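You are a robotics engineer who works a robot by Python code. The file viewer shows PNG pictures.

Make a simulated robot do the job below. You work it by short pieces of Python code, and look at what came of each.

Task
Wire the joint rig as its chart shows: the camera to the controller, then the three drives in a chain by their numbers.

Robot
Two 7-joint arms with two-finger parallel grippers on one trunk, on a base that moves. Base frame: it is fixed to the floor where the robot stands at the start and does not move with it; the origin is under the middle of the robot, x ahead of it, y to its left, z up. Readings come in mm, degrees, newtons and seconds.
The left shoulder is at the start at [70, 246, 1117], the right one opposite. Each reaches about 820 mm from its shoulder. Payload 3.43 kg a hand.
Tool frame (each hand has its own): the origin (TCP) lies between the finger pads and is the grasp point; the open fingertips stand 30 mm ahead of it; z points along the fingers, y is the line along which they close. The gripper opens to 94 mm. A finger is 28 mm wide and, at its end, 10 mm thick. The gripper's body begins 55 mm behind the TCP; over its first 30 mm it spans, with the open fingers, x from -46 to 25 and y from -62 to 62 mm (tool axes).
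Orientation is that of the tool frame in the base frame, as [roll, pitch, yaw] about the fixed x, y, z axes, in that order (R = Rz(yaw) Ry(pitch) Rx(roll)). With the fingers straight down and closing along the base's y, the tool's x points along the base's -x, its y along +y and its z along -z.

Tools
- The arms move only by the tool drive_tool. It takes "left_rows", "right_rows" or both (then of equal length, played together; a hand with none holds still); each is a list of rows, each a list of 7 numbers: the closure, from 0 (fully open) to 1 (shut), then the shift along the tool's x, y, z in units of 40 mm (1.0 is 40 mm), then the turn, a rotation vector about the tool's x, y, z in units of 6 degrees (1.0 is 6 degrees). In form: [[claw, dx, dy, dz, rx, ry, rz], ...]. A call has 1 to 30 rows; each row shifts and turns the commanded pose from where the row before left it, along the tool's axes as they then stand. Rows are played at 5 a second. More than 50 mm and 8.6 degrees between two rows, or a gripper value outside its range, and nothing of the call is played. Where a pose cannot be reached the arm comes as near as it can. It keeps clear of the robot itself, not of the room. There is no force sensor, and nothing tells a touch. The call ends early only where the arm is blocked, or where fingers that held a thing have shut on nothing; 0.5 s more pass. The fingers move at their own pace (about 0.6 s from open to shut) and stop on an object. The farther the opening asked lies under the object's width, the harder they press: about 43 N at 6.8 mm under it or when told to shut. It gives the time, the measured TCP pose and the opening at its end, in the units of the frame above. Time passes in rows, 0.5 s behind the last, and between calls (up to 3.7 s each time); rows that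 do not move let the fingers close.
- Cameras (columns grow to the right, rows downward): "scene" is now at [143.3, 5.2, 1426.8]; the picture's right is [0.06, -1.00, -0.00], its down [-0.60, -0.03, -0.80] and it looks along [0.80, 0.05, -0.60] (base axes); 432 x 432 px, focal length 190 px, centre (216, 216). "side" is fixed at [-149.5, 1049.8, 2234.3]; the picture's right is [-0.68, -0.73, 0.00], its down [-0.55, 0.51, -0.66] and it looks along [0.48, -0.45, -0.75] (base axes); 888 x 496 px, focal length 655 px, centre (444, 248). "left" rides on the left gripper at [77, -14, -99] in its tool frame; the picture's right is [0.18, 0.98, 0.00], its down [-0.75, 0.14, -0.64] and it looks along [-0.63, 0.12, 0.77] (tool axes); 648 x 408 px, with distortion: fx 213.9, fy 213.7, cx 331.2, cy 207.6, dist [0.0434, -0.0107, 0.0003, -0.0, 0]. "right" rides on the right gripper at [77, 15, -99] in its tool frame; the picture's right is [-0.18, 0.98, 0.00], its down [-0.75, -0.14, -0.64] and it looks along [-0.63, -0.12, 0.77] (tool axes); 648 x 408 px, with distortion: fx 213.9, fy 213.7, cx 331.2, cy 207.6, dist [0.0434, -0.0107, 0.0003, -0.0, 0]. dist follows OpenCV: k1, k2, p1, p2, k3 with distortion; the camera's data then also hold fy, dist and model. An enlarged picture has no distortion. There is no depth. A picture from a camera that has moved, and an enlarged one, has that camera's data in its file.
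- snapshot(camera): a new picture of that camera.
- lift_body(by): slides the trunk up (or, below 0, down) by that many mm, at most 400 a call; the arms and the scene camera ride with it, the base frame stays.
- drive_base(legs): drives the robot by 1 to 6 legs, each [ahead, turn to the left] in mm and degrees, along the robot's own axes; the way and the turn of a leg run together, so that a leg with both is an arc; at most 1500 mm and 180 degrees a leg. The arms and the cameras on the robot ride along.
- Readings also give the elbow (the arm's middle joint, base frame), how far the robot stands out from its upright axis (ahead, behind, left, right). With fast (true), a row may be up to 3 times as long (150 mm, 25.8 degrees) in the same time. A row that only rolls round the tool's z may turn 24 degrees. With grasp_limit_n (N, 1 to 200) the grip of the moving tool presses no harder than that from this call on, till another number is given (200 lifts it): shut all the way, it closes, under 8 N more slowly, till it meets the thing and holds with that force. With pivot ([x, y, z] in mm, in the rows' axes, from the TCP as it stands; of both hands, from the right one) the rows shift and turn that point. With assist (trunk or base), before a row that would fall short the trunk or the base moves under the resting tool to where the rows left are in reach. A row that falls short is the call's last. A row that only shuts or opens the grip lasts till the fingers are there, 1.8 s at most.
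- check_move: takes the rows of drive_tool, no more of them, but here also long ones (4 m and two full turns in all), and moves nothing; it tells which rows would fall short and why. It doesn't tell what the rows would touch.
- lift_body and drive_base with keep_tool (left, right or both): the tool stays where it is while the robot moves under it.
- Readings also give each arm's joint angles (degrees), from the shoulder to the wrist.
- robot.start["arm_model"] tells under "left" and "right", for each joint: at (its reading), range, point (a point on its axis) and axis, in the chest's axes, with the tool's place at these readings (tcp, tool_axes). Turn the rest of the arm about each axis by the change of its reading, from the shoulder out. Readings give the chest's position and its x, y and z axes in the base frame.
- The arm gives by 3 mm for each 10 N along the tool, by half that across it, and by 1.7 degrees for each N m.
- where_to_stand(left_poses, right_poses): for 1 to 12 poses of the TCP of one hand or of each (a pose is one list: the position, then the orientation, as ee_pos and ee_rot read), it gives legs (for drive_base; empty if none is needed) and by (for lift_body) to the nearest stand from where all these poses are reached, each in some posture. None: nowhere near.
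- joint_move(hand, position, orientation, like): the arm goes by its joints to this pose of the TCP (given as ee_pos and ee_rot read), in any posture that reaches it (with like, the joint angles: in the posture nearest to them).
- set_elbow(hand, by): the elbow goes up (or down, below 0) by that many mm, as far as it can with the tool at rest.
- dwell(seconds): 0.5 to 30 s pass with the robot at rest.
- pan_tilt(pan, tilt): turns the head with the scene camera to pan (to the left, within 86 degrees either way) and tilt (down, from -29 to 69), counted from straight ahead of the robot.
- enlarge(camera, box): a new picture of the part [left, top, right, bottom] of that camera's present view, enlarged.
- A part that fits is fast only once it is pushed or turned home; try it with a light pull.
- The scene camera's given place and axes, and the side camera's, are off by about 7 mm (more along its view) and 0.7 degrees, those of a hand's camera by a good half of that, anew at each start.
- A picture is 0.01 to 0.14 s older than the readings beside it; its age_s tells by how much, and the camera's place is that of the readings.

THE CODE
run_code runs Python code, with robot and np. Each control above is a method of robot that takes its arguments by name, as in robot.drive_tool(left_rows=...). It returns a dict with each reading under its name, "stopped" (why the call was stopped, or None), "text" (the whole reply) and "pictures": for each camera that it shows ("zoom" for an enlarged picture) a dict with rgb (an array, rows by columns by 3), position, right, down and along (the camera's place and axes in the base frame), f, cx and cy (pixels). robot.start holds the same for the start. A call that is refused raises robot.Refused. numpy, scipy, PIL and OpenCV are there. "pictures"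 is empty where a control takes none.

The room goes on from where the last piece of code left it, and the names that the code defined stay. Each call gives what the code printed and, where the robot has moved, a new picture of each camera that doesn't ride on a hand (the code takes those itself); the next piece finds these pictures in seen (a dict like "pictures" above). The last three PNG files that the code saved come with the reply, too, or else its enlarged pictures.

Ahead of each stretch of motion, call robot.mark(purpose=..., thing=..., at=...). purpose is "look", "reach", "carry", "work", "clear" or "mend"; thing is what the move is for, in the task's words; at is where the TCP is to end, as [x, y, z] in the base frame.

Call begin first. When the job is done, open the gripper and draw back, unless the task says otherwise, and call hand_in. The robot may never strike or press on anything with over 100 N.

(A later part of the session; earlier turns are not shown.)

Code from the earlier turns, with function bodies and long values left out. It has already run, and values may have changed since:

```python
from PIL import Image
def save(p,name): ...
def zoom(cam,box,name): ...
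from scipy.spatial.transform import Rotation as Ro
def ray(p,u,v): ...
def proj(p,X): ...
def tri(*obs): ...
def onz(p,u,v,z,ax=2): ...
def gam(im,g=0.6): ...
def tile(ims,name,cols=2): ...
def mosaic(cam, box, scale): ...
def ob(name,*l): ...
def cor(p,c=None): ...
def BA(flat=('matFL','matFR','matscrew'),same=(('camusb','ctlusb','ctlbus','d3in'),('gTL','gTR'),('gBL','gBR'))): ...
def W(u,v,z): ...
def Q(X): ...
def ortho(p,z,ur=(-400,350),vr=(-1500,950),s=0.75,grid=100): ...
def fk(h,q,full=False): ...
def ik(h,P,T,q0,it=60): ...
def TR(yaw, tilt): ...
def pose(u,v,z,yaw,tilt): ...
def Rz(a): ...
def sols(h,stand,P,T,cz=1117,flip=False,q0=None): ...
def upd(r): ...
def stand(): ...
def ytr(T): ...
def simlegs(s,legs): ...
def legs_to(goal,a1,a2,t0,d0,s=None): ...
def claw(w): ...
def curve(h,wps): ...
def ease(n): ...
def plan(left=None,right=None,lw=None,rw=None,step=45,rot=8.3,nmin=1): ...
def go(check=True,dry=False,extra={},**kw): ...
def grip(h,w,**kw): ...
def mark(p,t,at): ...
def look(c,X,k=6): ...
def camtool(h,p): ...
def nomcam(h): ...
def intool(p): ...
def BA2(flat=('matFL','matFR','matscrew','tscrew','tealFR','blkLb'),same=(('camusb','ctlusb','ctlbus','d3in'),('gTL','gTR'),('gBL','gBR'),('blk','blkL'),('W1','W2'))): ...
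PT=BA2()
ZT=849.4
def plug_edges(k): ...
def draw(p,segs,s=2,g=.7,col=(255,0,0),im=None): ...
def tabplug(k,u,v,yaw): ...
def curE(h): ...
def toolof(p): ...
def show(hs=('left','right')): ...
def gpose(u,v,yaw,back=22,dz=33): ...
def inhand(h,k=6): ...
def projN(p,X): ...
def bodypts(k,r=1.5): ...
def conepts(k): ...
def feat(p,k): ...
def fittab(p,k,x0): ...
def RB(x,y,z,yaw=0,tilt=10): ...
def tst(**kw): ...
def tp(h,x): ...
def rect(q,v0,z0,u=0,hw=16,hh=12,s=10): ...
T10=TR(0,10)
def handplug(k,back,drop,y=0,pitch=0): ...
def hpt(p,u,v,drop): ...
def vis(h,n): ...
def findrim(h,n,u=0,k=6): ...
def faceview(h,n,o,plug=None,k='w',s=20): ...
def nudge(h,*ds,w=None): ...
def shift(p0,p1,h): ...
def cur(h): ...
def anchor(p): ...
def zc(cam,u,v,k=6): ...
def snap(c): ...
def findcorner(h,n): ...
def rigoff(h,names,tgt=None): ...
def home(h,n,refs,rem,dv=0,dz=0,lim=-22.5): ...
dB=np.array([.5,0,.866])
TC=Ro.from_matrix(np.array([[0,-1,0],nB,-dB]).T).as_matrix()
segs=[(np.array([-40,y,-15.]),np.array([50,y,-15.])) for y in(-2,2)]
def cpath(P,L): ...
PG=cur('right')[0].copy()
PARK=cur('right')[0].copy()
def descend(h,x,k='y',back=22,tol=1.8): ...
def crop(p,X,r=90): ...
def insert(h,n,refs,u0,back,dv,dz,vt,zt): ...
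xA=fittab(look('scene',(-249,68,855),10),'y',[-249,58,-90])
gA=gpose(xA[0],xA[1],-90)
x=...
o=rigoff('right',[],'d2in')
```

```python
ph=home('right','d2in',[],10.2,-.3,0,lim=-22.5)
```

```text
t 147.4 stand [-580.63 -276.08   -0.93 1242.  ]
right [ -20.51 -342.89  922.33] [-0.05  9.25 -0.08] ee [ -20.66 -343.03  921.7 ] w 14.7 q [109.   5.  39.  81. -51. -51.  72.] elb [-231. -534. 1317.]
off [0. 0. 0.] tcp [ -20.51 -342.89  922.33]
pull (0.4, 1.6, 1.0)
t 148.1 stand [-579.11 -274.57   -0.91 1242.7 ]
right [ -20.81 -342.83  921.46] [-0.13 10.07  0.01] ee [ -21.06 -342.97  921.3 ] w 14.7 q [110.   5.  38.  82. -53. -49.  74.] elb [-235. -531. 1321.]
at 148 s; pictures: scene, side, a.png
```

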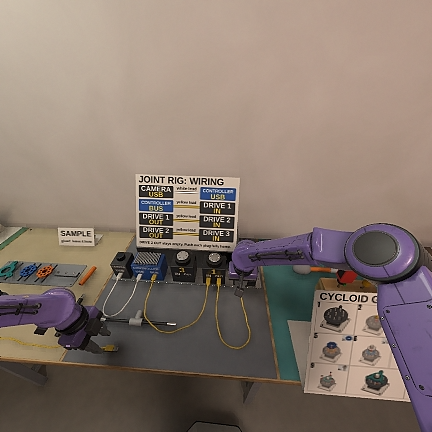

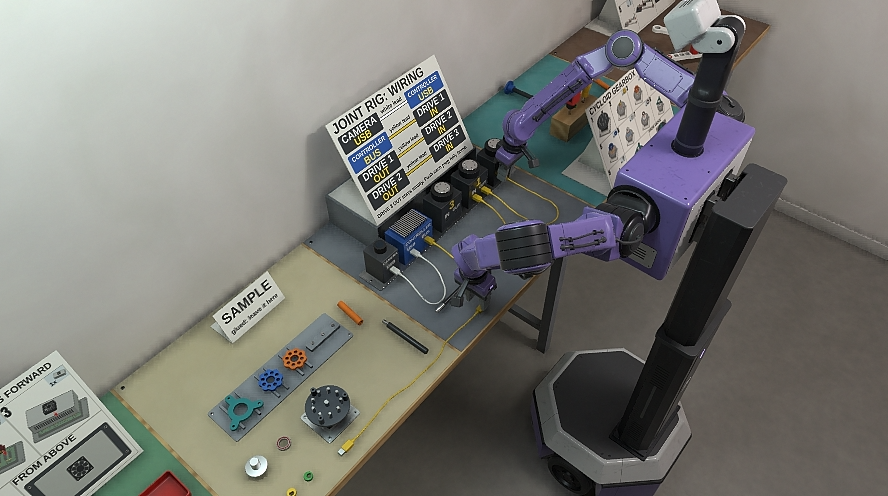

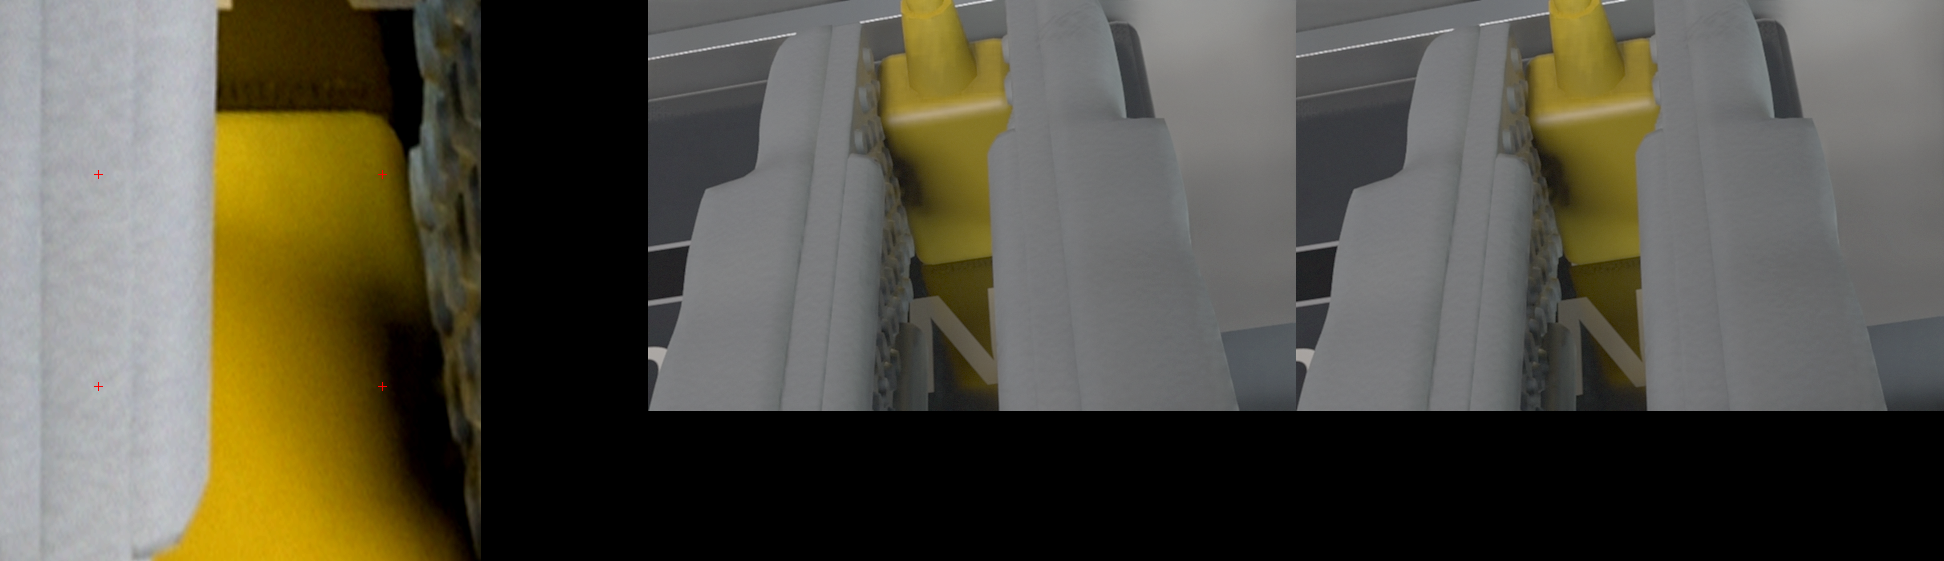

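```python
mark('clear','second yellow lead',PARK+70*dB)
grip('right',30)
go(right=[((-35,-343,970),T10),((-80,-375,1130),TR(25,5)),((-110,-560,1205),Rz(-22)@Ro.from_euler('y',-8,degrees=True).as_matrix()@TC),(PARK+70*dB,TC)],rw=36)
mark('reach','third yellow lead',gpose(*x)[0])
pl=look('left',(xA[0],xA[1]+10,855),5);x=fittab(pl,'y',x);x[2]-=1;print(x)
descend('left',x,back=22.5,tol=2.3)
```

```text
right width 29.9
["right joints allow a turn about the tool's z of: [270.0, -170.0]"]
[-249.54   59.42  -90.35]
["left joints allow a turn about the tool's z of: [120.0, -350.0]"]
t 154.6 stand [-579.61 -276.01   -0.92 1241.3 ]
left [-250.6    81.26  884.59] [-90.43   9.98  -0.06] ee [-250.86   81.35  885.  ] w 29.7 q [150.  60. -17. 126. -72. -34. -51.] elb [-409.  225. 1345.]
[-250.44   58.64  -88.58] err fwd,left,up [ 0.13 -0.41 -1.89]
left width 14.7
drop 29.31152156353096
at 155 s; pictures: scene, side, b.png
```

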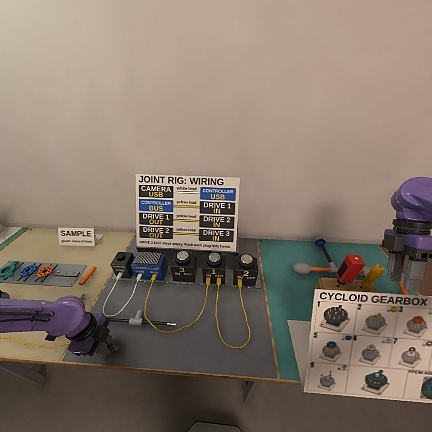

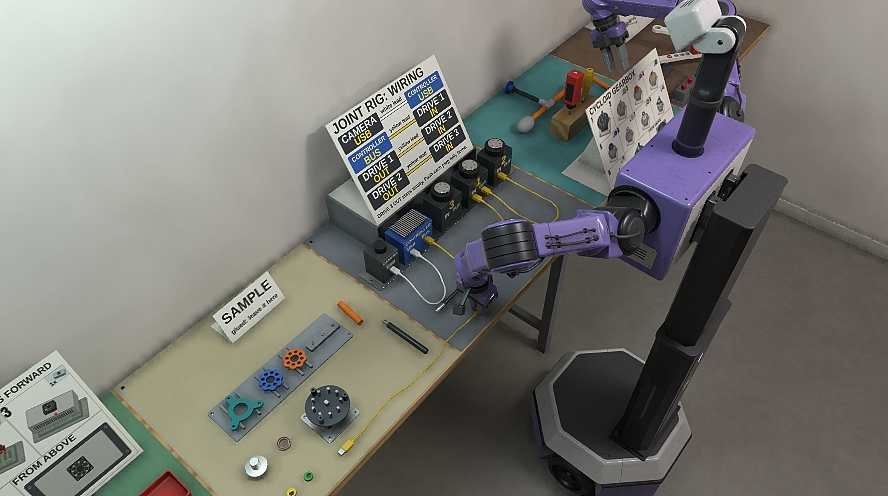

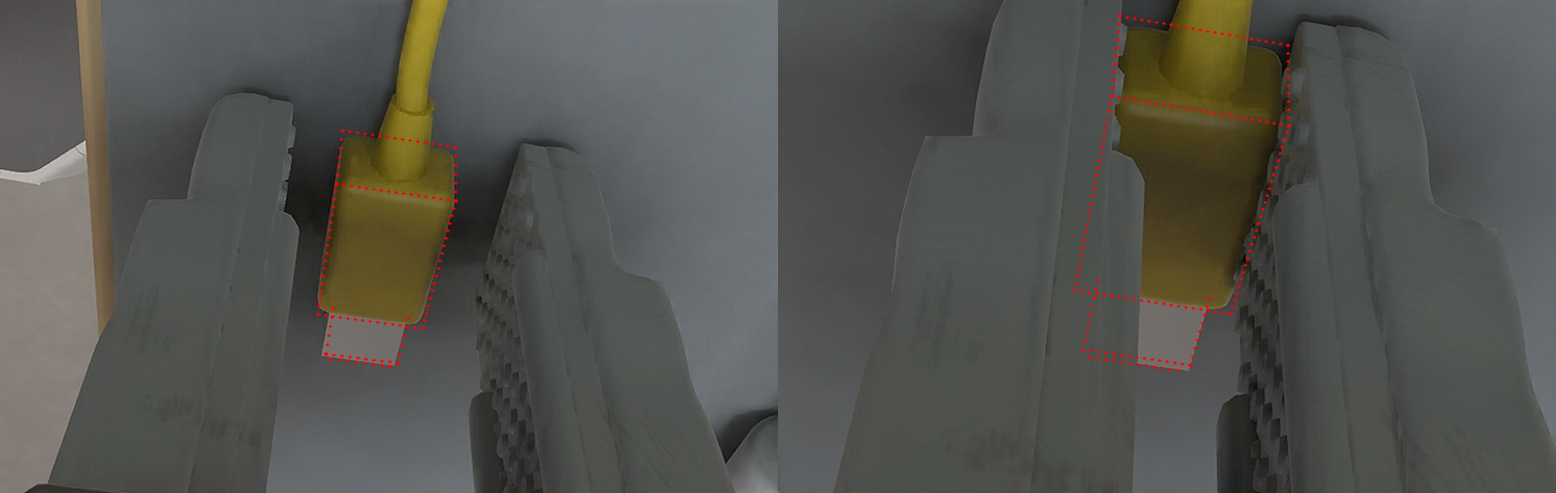

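```python
hl0=inhand('left')
mark('carry','third yellow lead, plug for DRIVE 2 OUT',(-22,-384.7,922))
if go(left=[((-252,55,912),TR(-90,10)),((-255,-150,925),TR(-90,10)),((-252,-300,960),TR(-85,10)),((-215,-400,985),TR(-58,10)),((-110,-398,975),TR(-18,10)),((-53,-385,930),TR(-1,10)),((-43,-384.8,922.5),T10)],step=36):
    show(['left'])
    o=rigoff('left',['d3out'],'d2out')
    p=inhand('left')
    tile([faceview('left','d2out',o),draw(cor(intool(p)),handplug('y',22.2,28.3,.1),s=1.3)],'a.png',2)
```

```text
["left joints allow a turn about the tool's z of: [260.0, -60.0]"]
t 161.4 stand [-579.41 -276.04   -0.92 1240.9 ]
left [ -44.43 -384.3   921.39] [-0.16  9.79  0.08] ee [ -44.3  -384.06  921.3 ] w 14.7 q [102. -18.  44.  59. -44. -62.  83.] elb [-238. -142. 1276.]
d3out [ 0.  -0.1  0.4] 0.93
d2out [ 0.  -0.5  1.4] 0.97
off [-0.23 -0.54  1.48] tcp [ -44.2  -383.76  919.91]
at 161 s; pictures: scene, side, a.png
```

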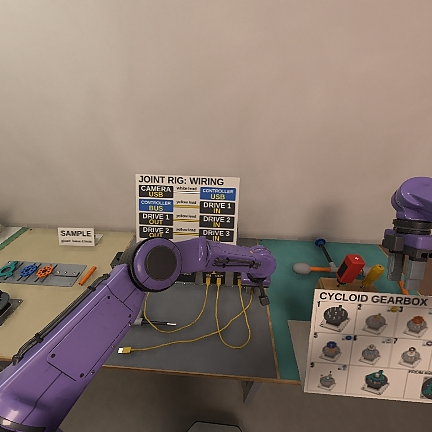

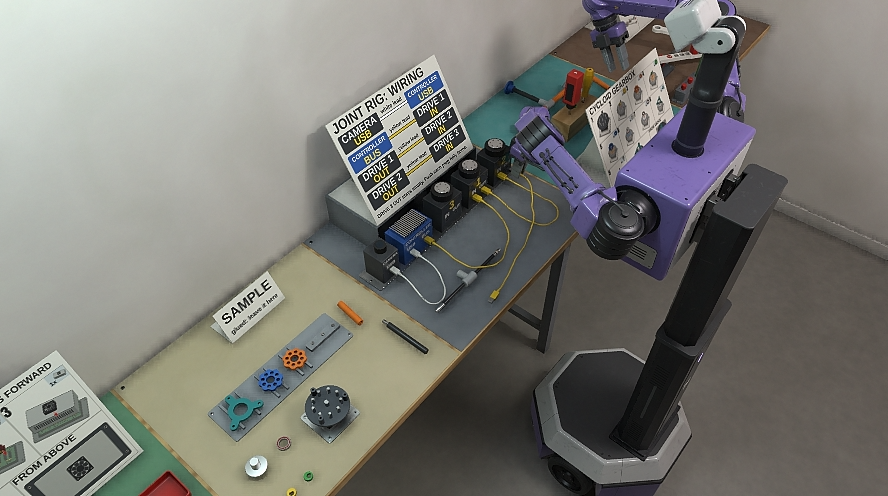

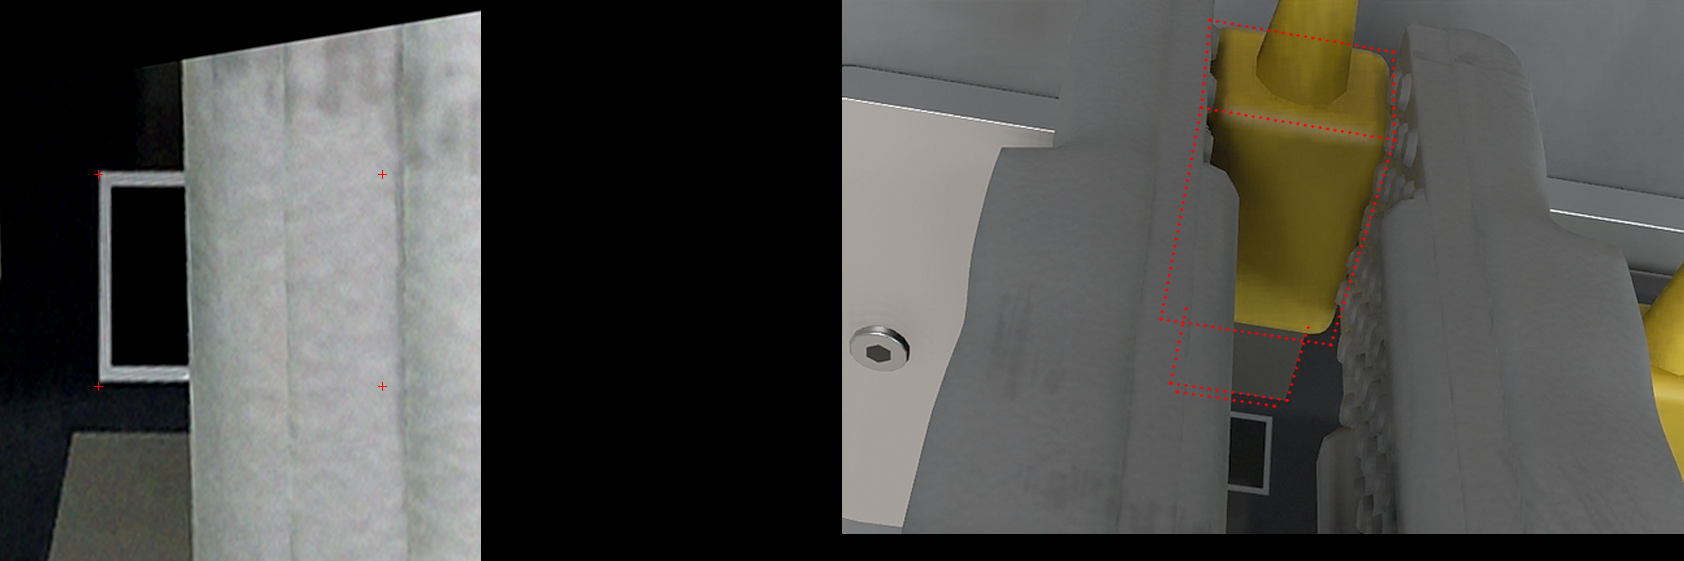

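```python
mark('work','yellow plug into DRIVE 2 OUT',(-22,-384.7,922))
ph=insert('left','d2out',['d3out'],-44.2,21.8,-.8,1.7,-384.8,921.3)
```

```text
t 162.7 stand [-579.62 -276.11   -0.92 1240.9 ]
left [ -32.27 -385.48  923.34] [-0.23  9.56  0.1 ] ee [ -32.05 -385.29  923.3 ] w 14.7 q [100. -18.  44.  54. -42. -64.  81.] elb [-241. -144. 1264.]
d3out [0.  1.3 0.3] 0.92
d2out [ 0.  -0.5  1.2] 0.96
off [-0.9  -0.65  1.9 ] tcp [ -31.37 -384.82  921.44]
t 163.9 stand [-581.39 -275.77   -0.91 1241.8 ]
left [ -20.38 -386.    922.89] [-0.08  8.99  0.2 ] ee [ -20.65 -386.01  922.9 ] w 14.7 q [ 97. -19.  45.  48. -40. -67.  78.] elb [-239. -152. 1251.]
d3out [ 0.  -0.8  0.2] 0.93
off [ 0.   -0.79  0.2 ] tcp [ -20.38 -385.21  922.7 ]
pull (-0.4, 2.0, 0.99)
t 164.9 stand [-577.56 -274.27   -0.91 1241.1 ]
left [ -21.03 -386.04  922.77] [-0.06  9.92  0.13] ee [ -21.16 -386.04  922.5 ] w 14.7 q [ 98. -19.  44.  51. -41. -65.  79.] elb [-239. -150. 1259.]
at 165 s; pictures: scene, side, b.png, a.png
```

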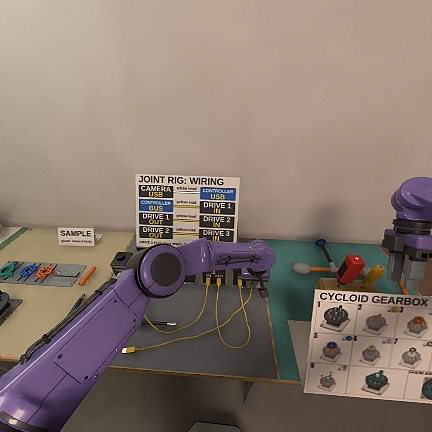

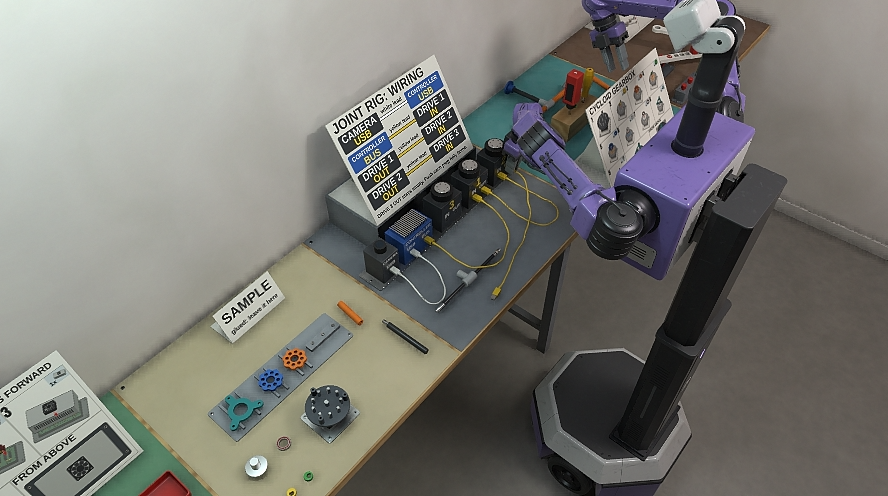

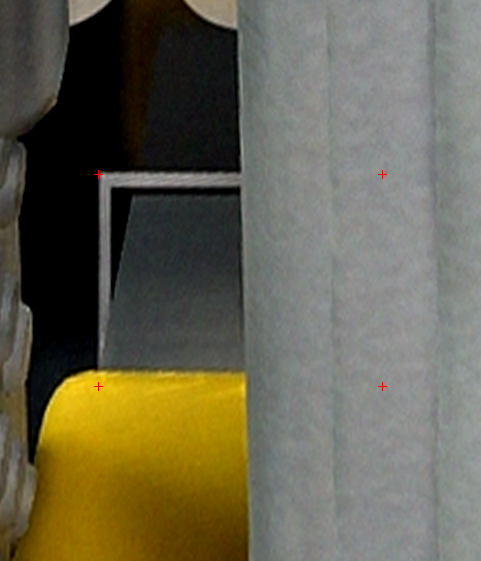

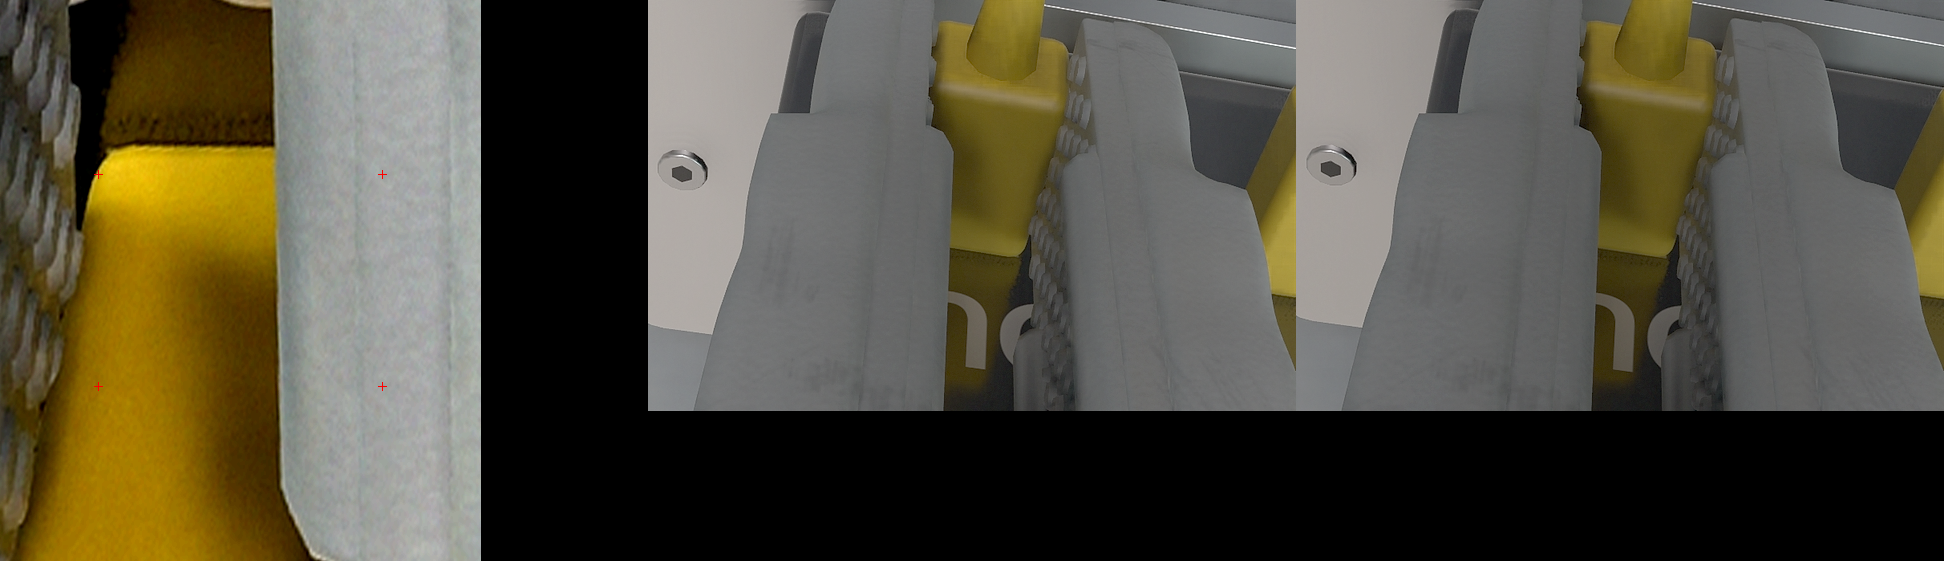

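```python
c=Q(onz(cor(snap('side')),494,295,ZT+8));xA2=fittab(look('side',c,12),'y',[c[0],c[1],97]);print(xA2,fittab(look('scene',c,10),'y',xA2))
g=gpose(*xA2)
mark('clear','third yellow lead',(-35,-383,970))
grip('left',28)
wp=[((-33,-384,968),T10),((-130,-250,990),TR(35,10)),((-225,-60,965),TR(82,10)),(g[0]+[5,0,42],g[1])]
tst(left=wp+[g])
mark('reach','third yellow lead, free plug',g[0])
if go(left=wp,lw=36):
    show(['left']);pl=look('left',np.r_[xA2[:2],855]+[0,-10,0],5);x=fittab(pl,'y',xA2);print(x)
    tile([draw(cor(pl),tabplug('y',*x),s=1.3),snap('left')['rgb']],'a.png')
```

```text
[-251.87   14.25   99.84] [-252.87   17.16  100.22]
left width 28.1
21 every row is in reach
["left joints allow a turn about the tool's z of: [360.0, -90.0]"]
t 170.2 stand [-580.07 -275.65   -0.92 1241.4 ]
left [-244.45   -6.03  927.68] [99.91 10.07  0.23] ee [-244.54   -5.86  928.  ] w 35.6 q [140.  -4.  -0. 135. -38. -12. 147.] elb [-295.  -51. 1444.]
[-254.6    17.46  101.92]
at 170 s; pictures: scene, side, a.png
```

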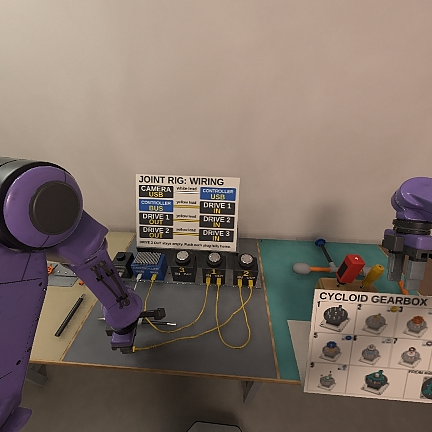

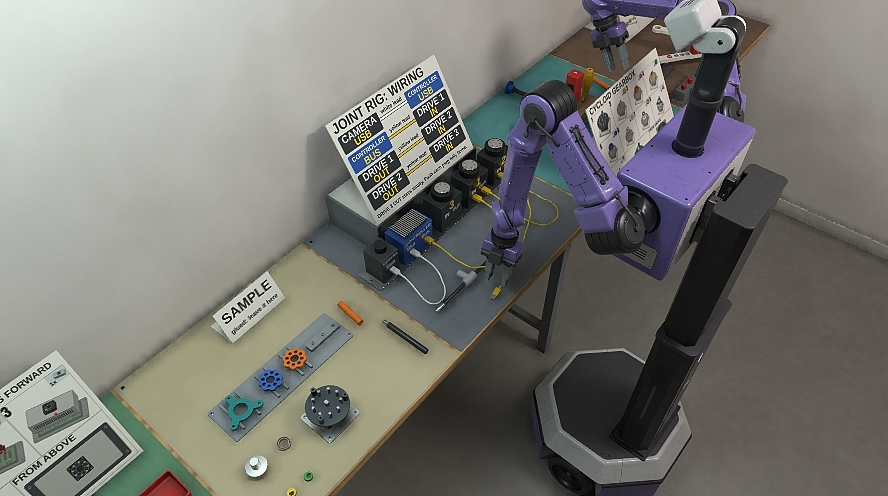

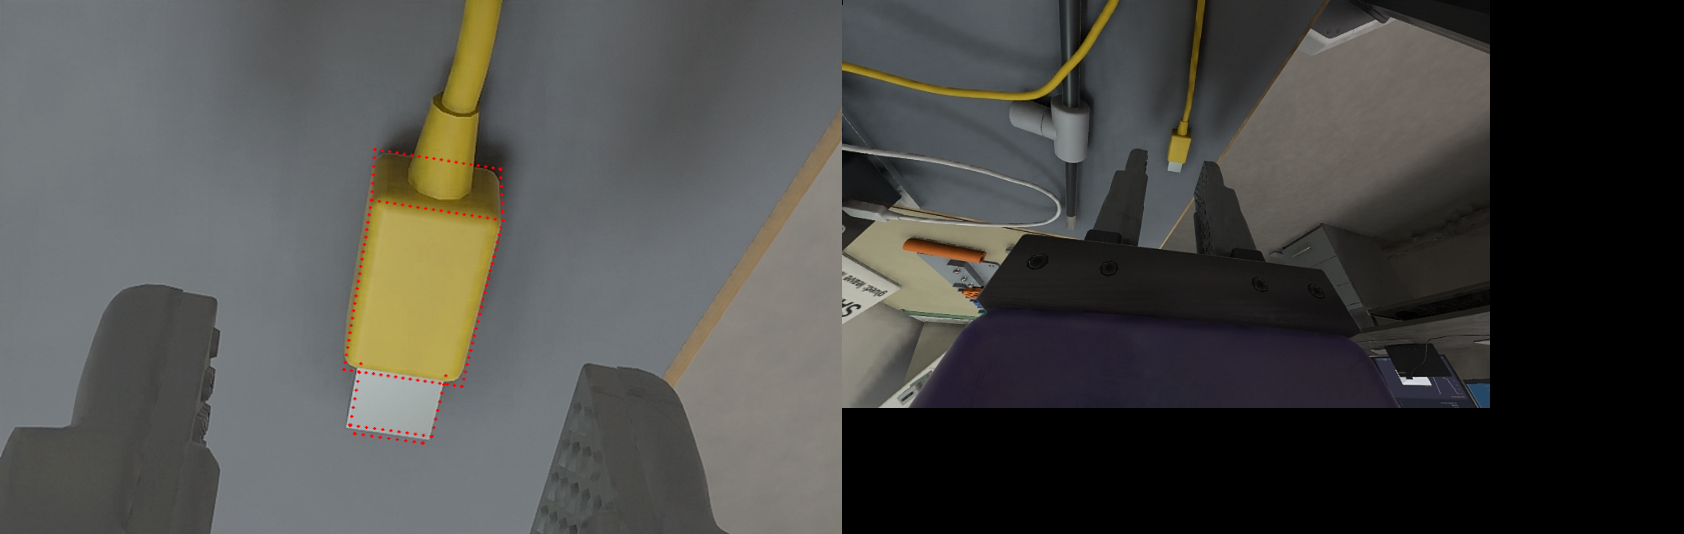

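```python
pd=look('side',np.r_[xA2[:2],855]+[0,-10,0],16);Image.fromarray(draw(cor(pd),tabplug('y',*xA2),s=1)).save('a.png')
x[2]=100.3
descend('left',x,back=22.5,tol=2.3)
```

```text
["left joints allow a turn about the tool's z of: [360.0, -140.0]"]
t 171.4 stand [-580.19 -275.83   -0.92 1241.5 ]
left [-249.29   -6.24  882.16] [100.04  10.08  -0.27] ee [-249.23   -6.24  882.3 ] w 29.8 q [130. -11.  -3. 132. -38.  -1. 146.] elb [-268.  -89. 1400.]
[-253.64   16.6   101.79] err fwd,left,up [ 0.77 -0.38  0.54]
left width 14.5
drop 26.80219056409078
at 172 s; pictures: scene, side, a.png, b.png
```

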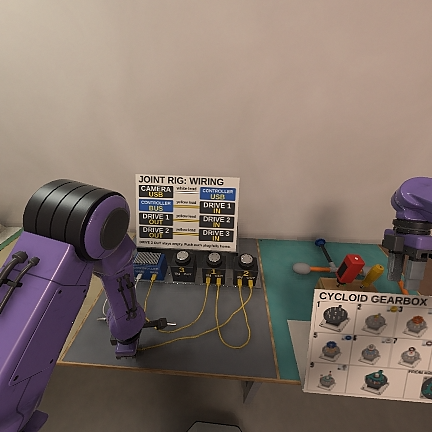

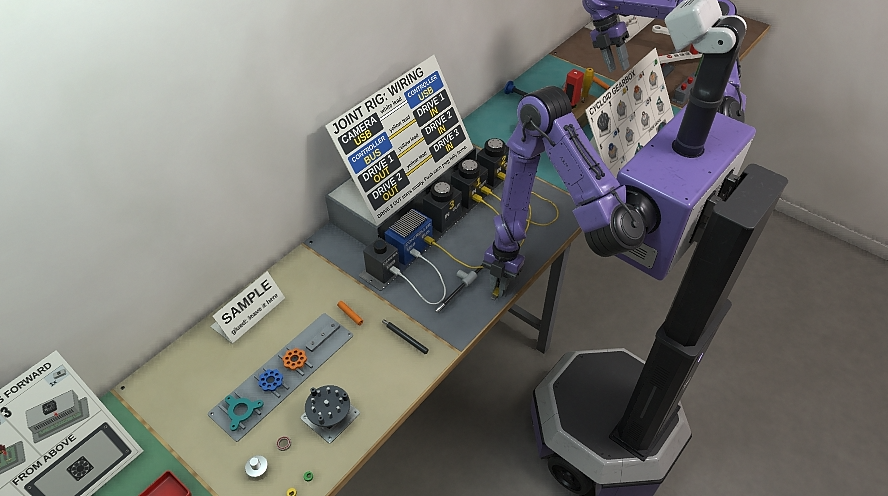

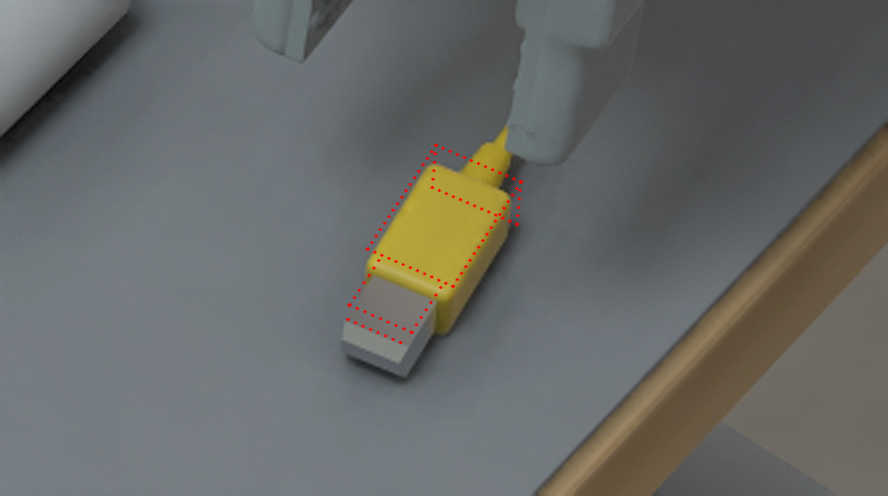

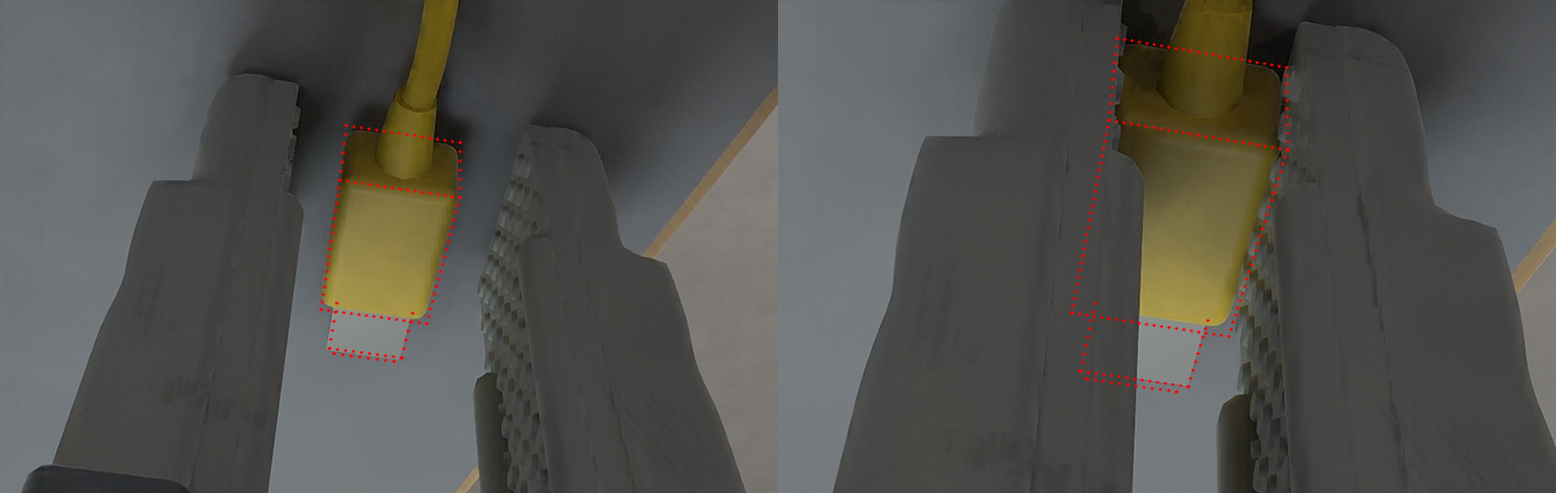

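```python
mark('carry','third yellow lead, plug for DRIVE 3 IN',(-23,-93.8,921))
if go(left=[((-235,-10,928),TR(92,10)),((-150,-45,970),TR(48,10)),((-62,-90,932),TR(4,10)),((-45,-93.9,921),T10)],step=36):
    show(['left'])
    o=rigoff('left',['d3out'],'d3in')
    p=inhand('left')
    tile([faceview('left','d3in',o),draw(cor(intool(p)),handplug('y',23.4,26.8,.1),s=1.3)],'a.png',2)
```

```text
["left joints allow a turn about the tool's z of: [250.0, -180.0]"]
t 175.7 stand [-579.99 -275.86   -0.92 1241.  ]
left [-43.66 -92.41 921.38] [ 0.22 10.25  0.06] ee [-43.49 -92.2  921.2 ] w 14.5 q [119.  21.  27.  99. -61. -40.  68.] elb [-255.   57. 1351.]
d3out [0.  0.  0.6] 0.95
d3in [0.  0.  0.5] 0.97
off [0.02 0.   0.5 ] tcp [-43.68 -92.41 920.88]
at 176 s; pictures: scene, side, a.png
```

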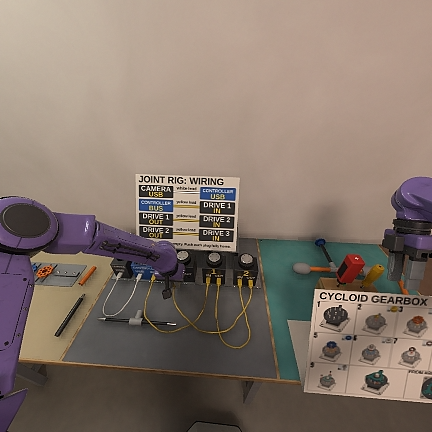

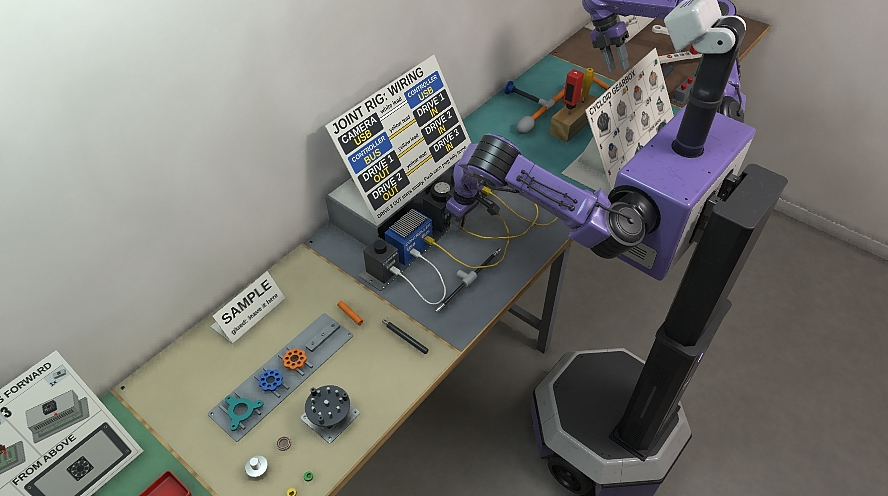

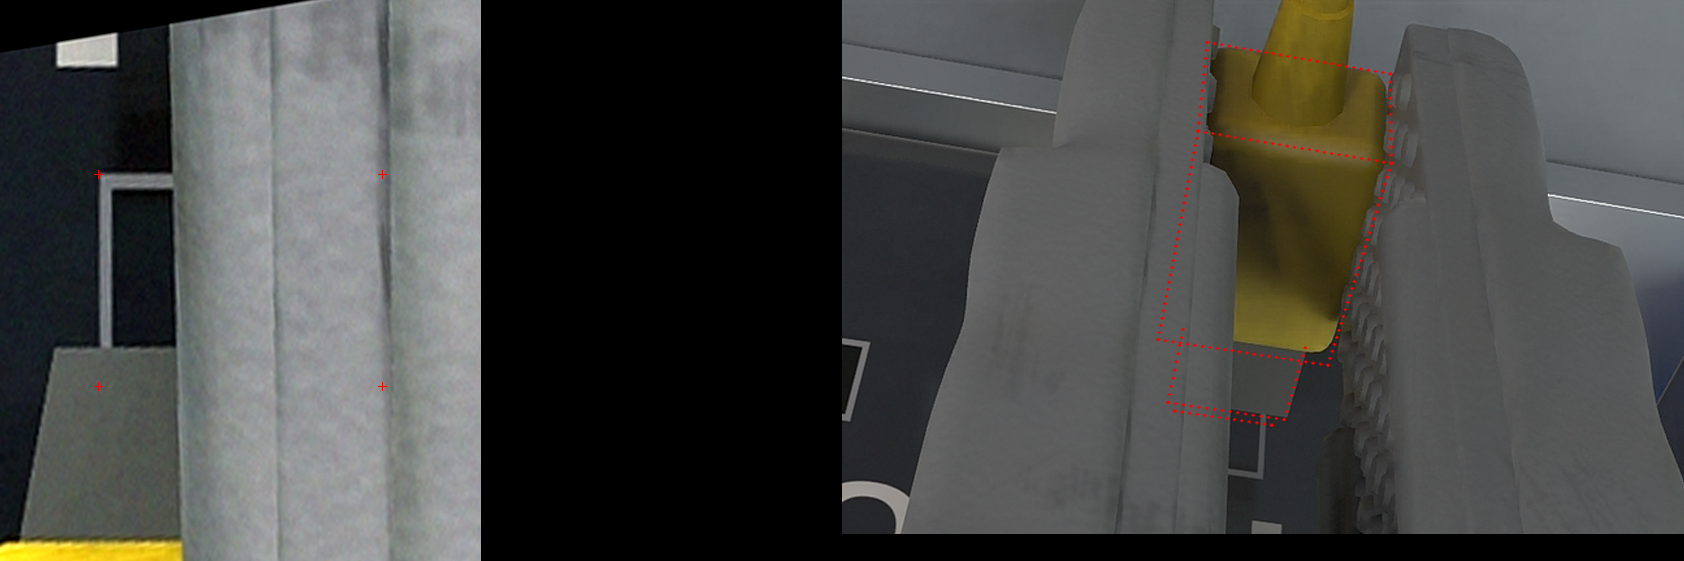

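```python
mark('work','yellow plug into DRIVE 3 IN',(-22,-94,920.3))
ph=insert('left','d3in',['d3out'],-43.7,22.3,-1.6,-.7,-94,920.1)
```

```text
t 176.9 stand [-581.05 -274.71   -0.92 1241.6 ]
left [-32.63 -93.41 920.97] [ 0.35 10.26 -0.03] ee [-32.34 -93.29 921.4 ] w 14.5 q [118.  21.  28.  96. -59. -41.  66.] elb [-246.   59. 1347.]
d3out [0.  0.6 1.3] 0.96
d3in [0.  0.5 1. ] 0.97
off [0.23 0.54 0.84] tcp [-32.86 -93.95 920.13]
t 178.1 stand [-581.69 -275.74   -0.91 1240.9 ]
left [-21.82 -93.19 920.99] [ 0.15  9.55 -0.02] ee [-21.74 -93.29 920.8 ] w 14.5 q [116.  21.  29.  92. -56. -43.  63.] elb [-244.   56. 1339.]
d3out [0.  0.8 1.1] 0.96
off [0.  0.8 1.1] tcp [-21.82 -93.99 919.89]
pull (-0.4, 0.2, 0.98)
t 178.9 stand [-578.95 -274.89   -0.94 1241.4 ]
left [-21.9  -93.27 920.67] [ 0.12 10.27 -0.1 ] ee [-22.04 -93.25 920.4 ] w 14.5 q [117.  21.  28.  93. -57. -42.  64.] elb [-248.   55. 1346.]
at 179 s; pictures: scene, side, b.png, a.png
```

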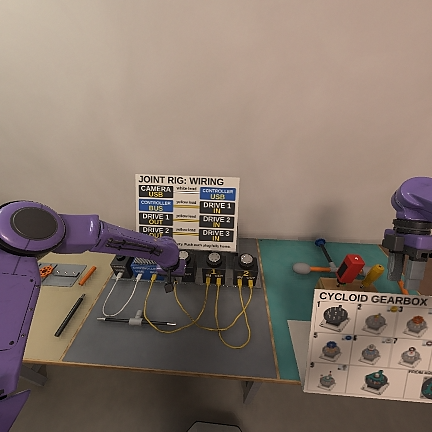

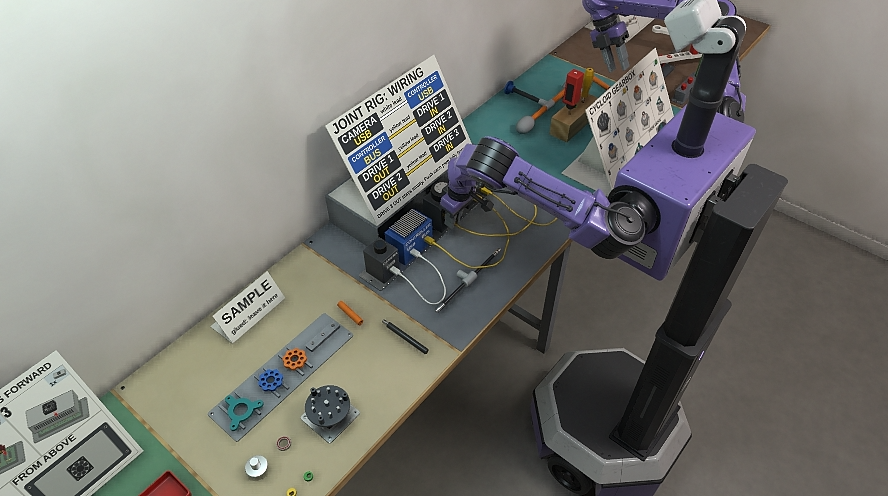

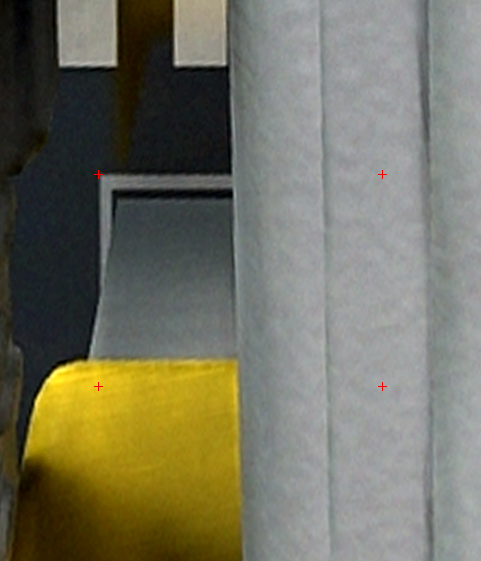

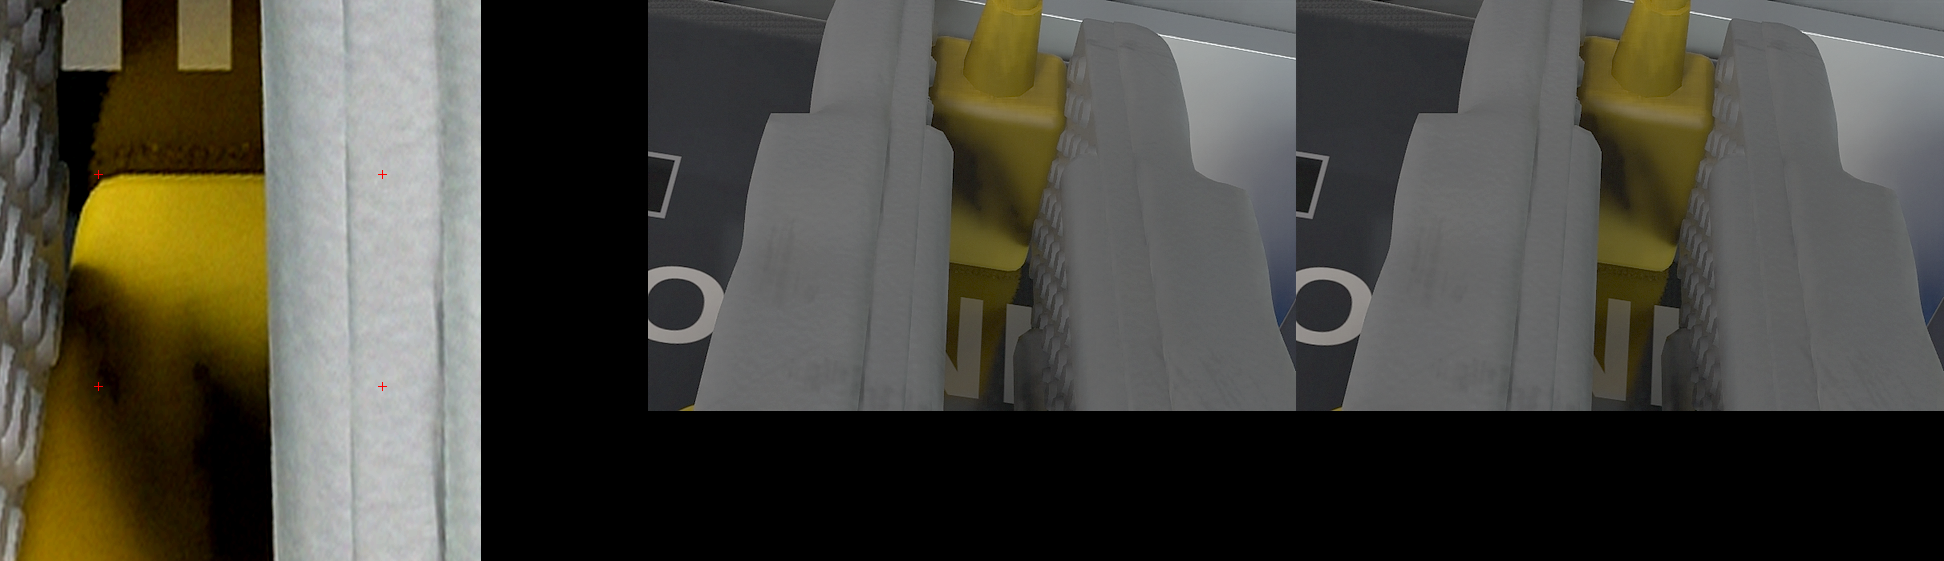

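```python
mark('clear','third yellow lead',(-85,40,1050))
grip('left',30)
go(left=[((-34,-93,968),T10),((-85,40,1050),TR(-62,20))])
mark('reach','gearbox chart',PARK)
go(right=[(PARK,TC)],rw=24,step=28);show()
pz=inhand('right',3)
tile([snap('left')['rgb'],draw(cor(intool(pz)),segs,s=1)],'a.png')
Mw=mosaic('scene',[80,235,290,365],6);save(Mw,'b.png')
```

```text
left width 29.5
["left joints allow a turn about the tool's z of: [160.0, -270.0]"]
["right joints allow a turn about the tool's z of: [280.0, -170.0]"]
t 184.8 stand [-579.11 -274.57   -0.92 1240.9 ]
left [ -83.45   38.99 1051.97] [-61.75  19.66  -0.15] ee [ -83.54   39.35 1051.6 ] w 29.5 q [138.  70.  33. 109. -48. -70. -17.] elb [-410.  233. 1312.]
right [-171.03 -724.34 1100.02] [90.26 -0.   29.8 ] ee [-171.32 -724.35 1099.4 ] w 23.8 q [ 135.   65.   36.   91.  -13. -138.  -23.] elb [-404. -780. 1320.]
at 185 s; pictures: scene, side, a.png, b.png
```

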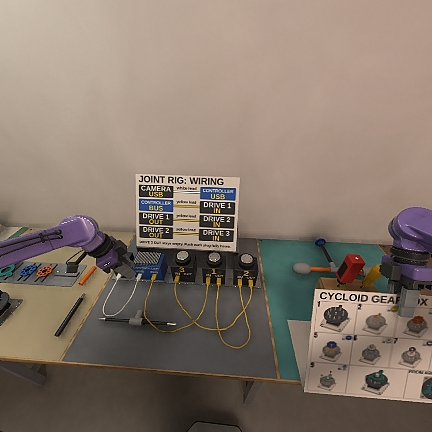

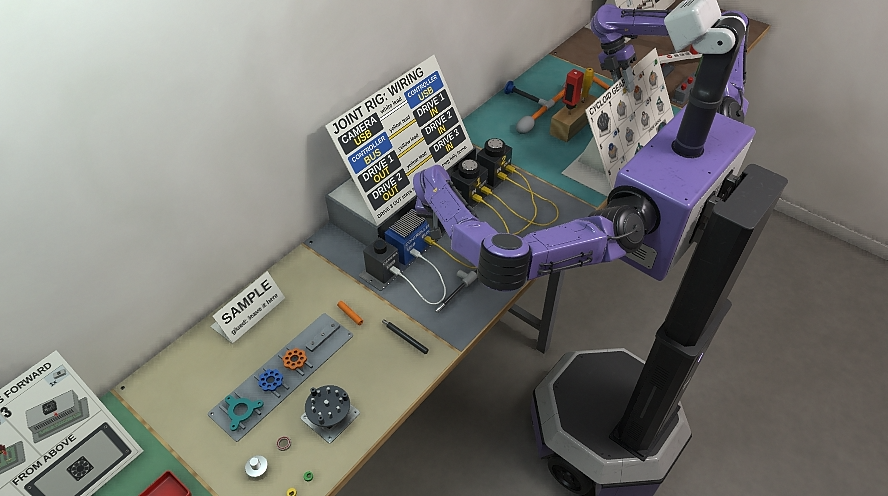

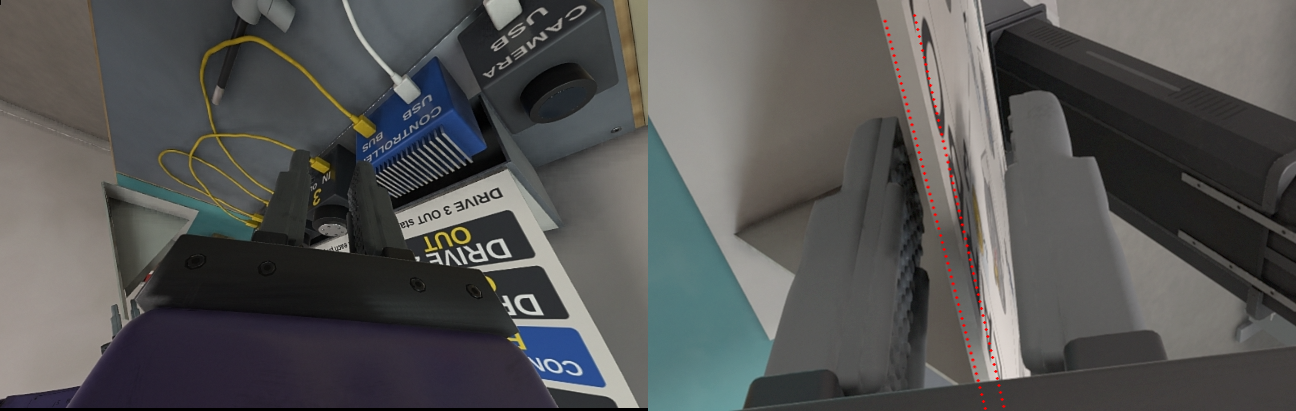

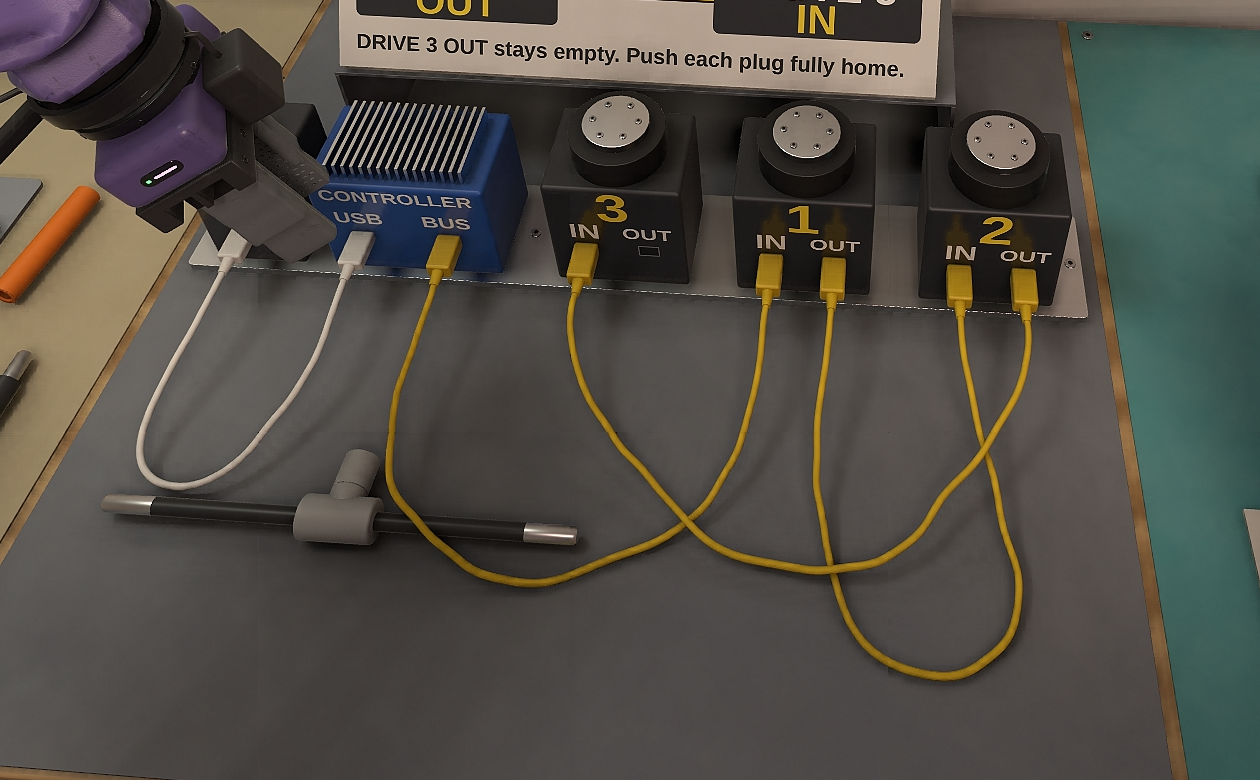

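```python
print('loop tip',Q(onz(cor(Mw),945,680,ZT+2)),'T ends',Q(onz(cor(Mw),524,532,864.5)),Q(onz(cor(Mw),153,505,859.5)),Q(PT['Tr']),Q(PT['Tl']))
grip('right',0);P1=cur('right')[0].copy();T1=cur('right')[1].copy();print(P1,ytr(T1))
TS=Ro.from_euler('y',1.0,degrees=True).as_matrix()@TC;print(ytr(TS))
mark('carry','gearbox chart, back to its place',PG+[-26,-18,0])
vC=PG[1]-19.5;zC=P1[2]
if go(right=[(P1+[-12,0,15],TC),(P1+[-95,40,26],TC),((-305,-520,zC+26),TS),((-306,vC-5,zC+12),TS),((-303,vC,zC+1),TS)],step=32):
    show(['right'])
    pl=look('left',(-255,-200,ZT),5);pd=look('side',(-255,-200,ZT),7)
    tile([gam(pl['rgb'],.8),pd['rgb'][:411,120:768],snap('right')['rgb'],snap('left')['rgb']],'a.png')
```

```text
loop tip [-222.74 -331.81  851.4 ] T ends [-169.76  -91.28  864.5 ] [-167.67  131.11  859.5 ] [-170.25  -92.87  864.68] [-167.63  129.47  859.69]
right width 7.0
[-172.75 -724.07 1099.64] [89.99  0.05 29.81]
[90. -0. 31.]
["right joints allow a turn about the tool's z of: [230.0, -250.0]"]
t 189.4 stand [-578.9  -274.49   -0.92 1241.5 ]
right [-303.33 -372.75 1103.13] [89.84  0.23 30.93] ee [-304.08 -372.7  1102.9 ] w 7.0 q [129.  34.  57. 125.  -9. -92.   3.] elb [-308. -668. 1390.]
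at 189 s; pictures: scene, side, a.png
```

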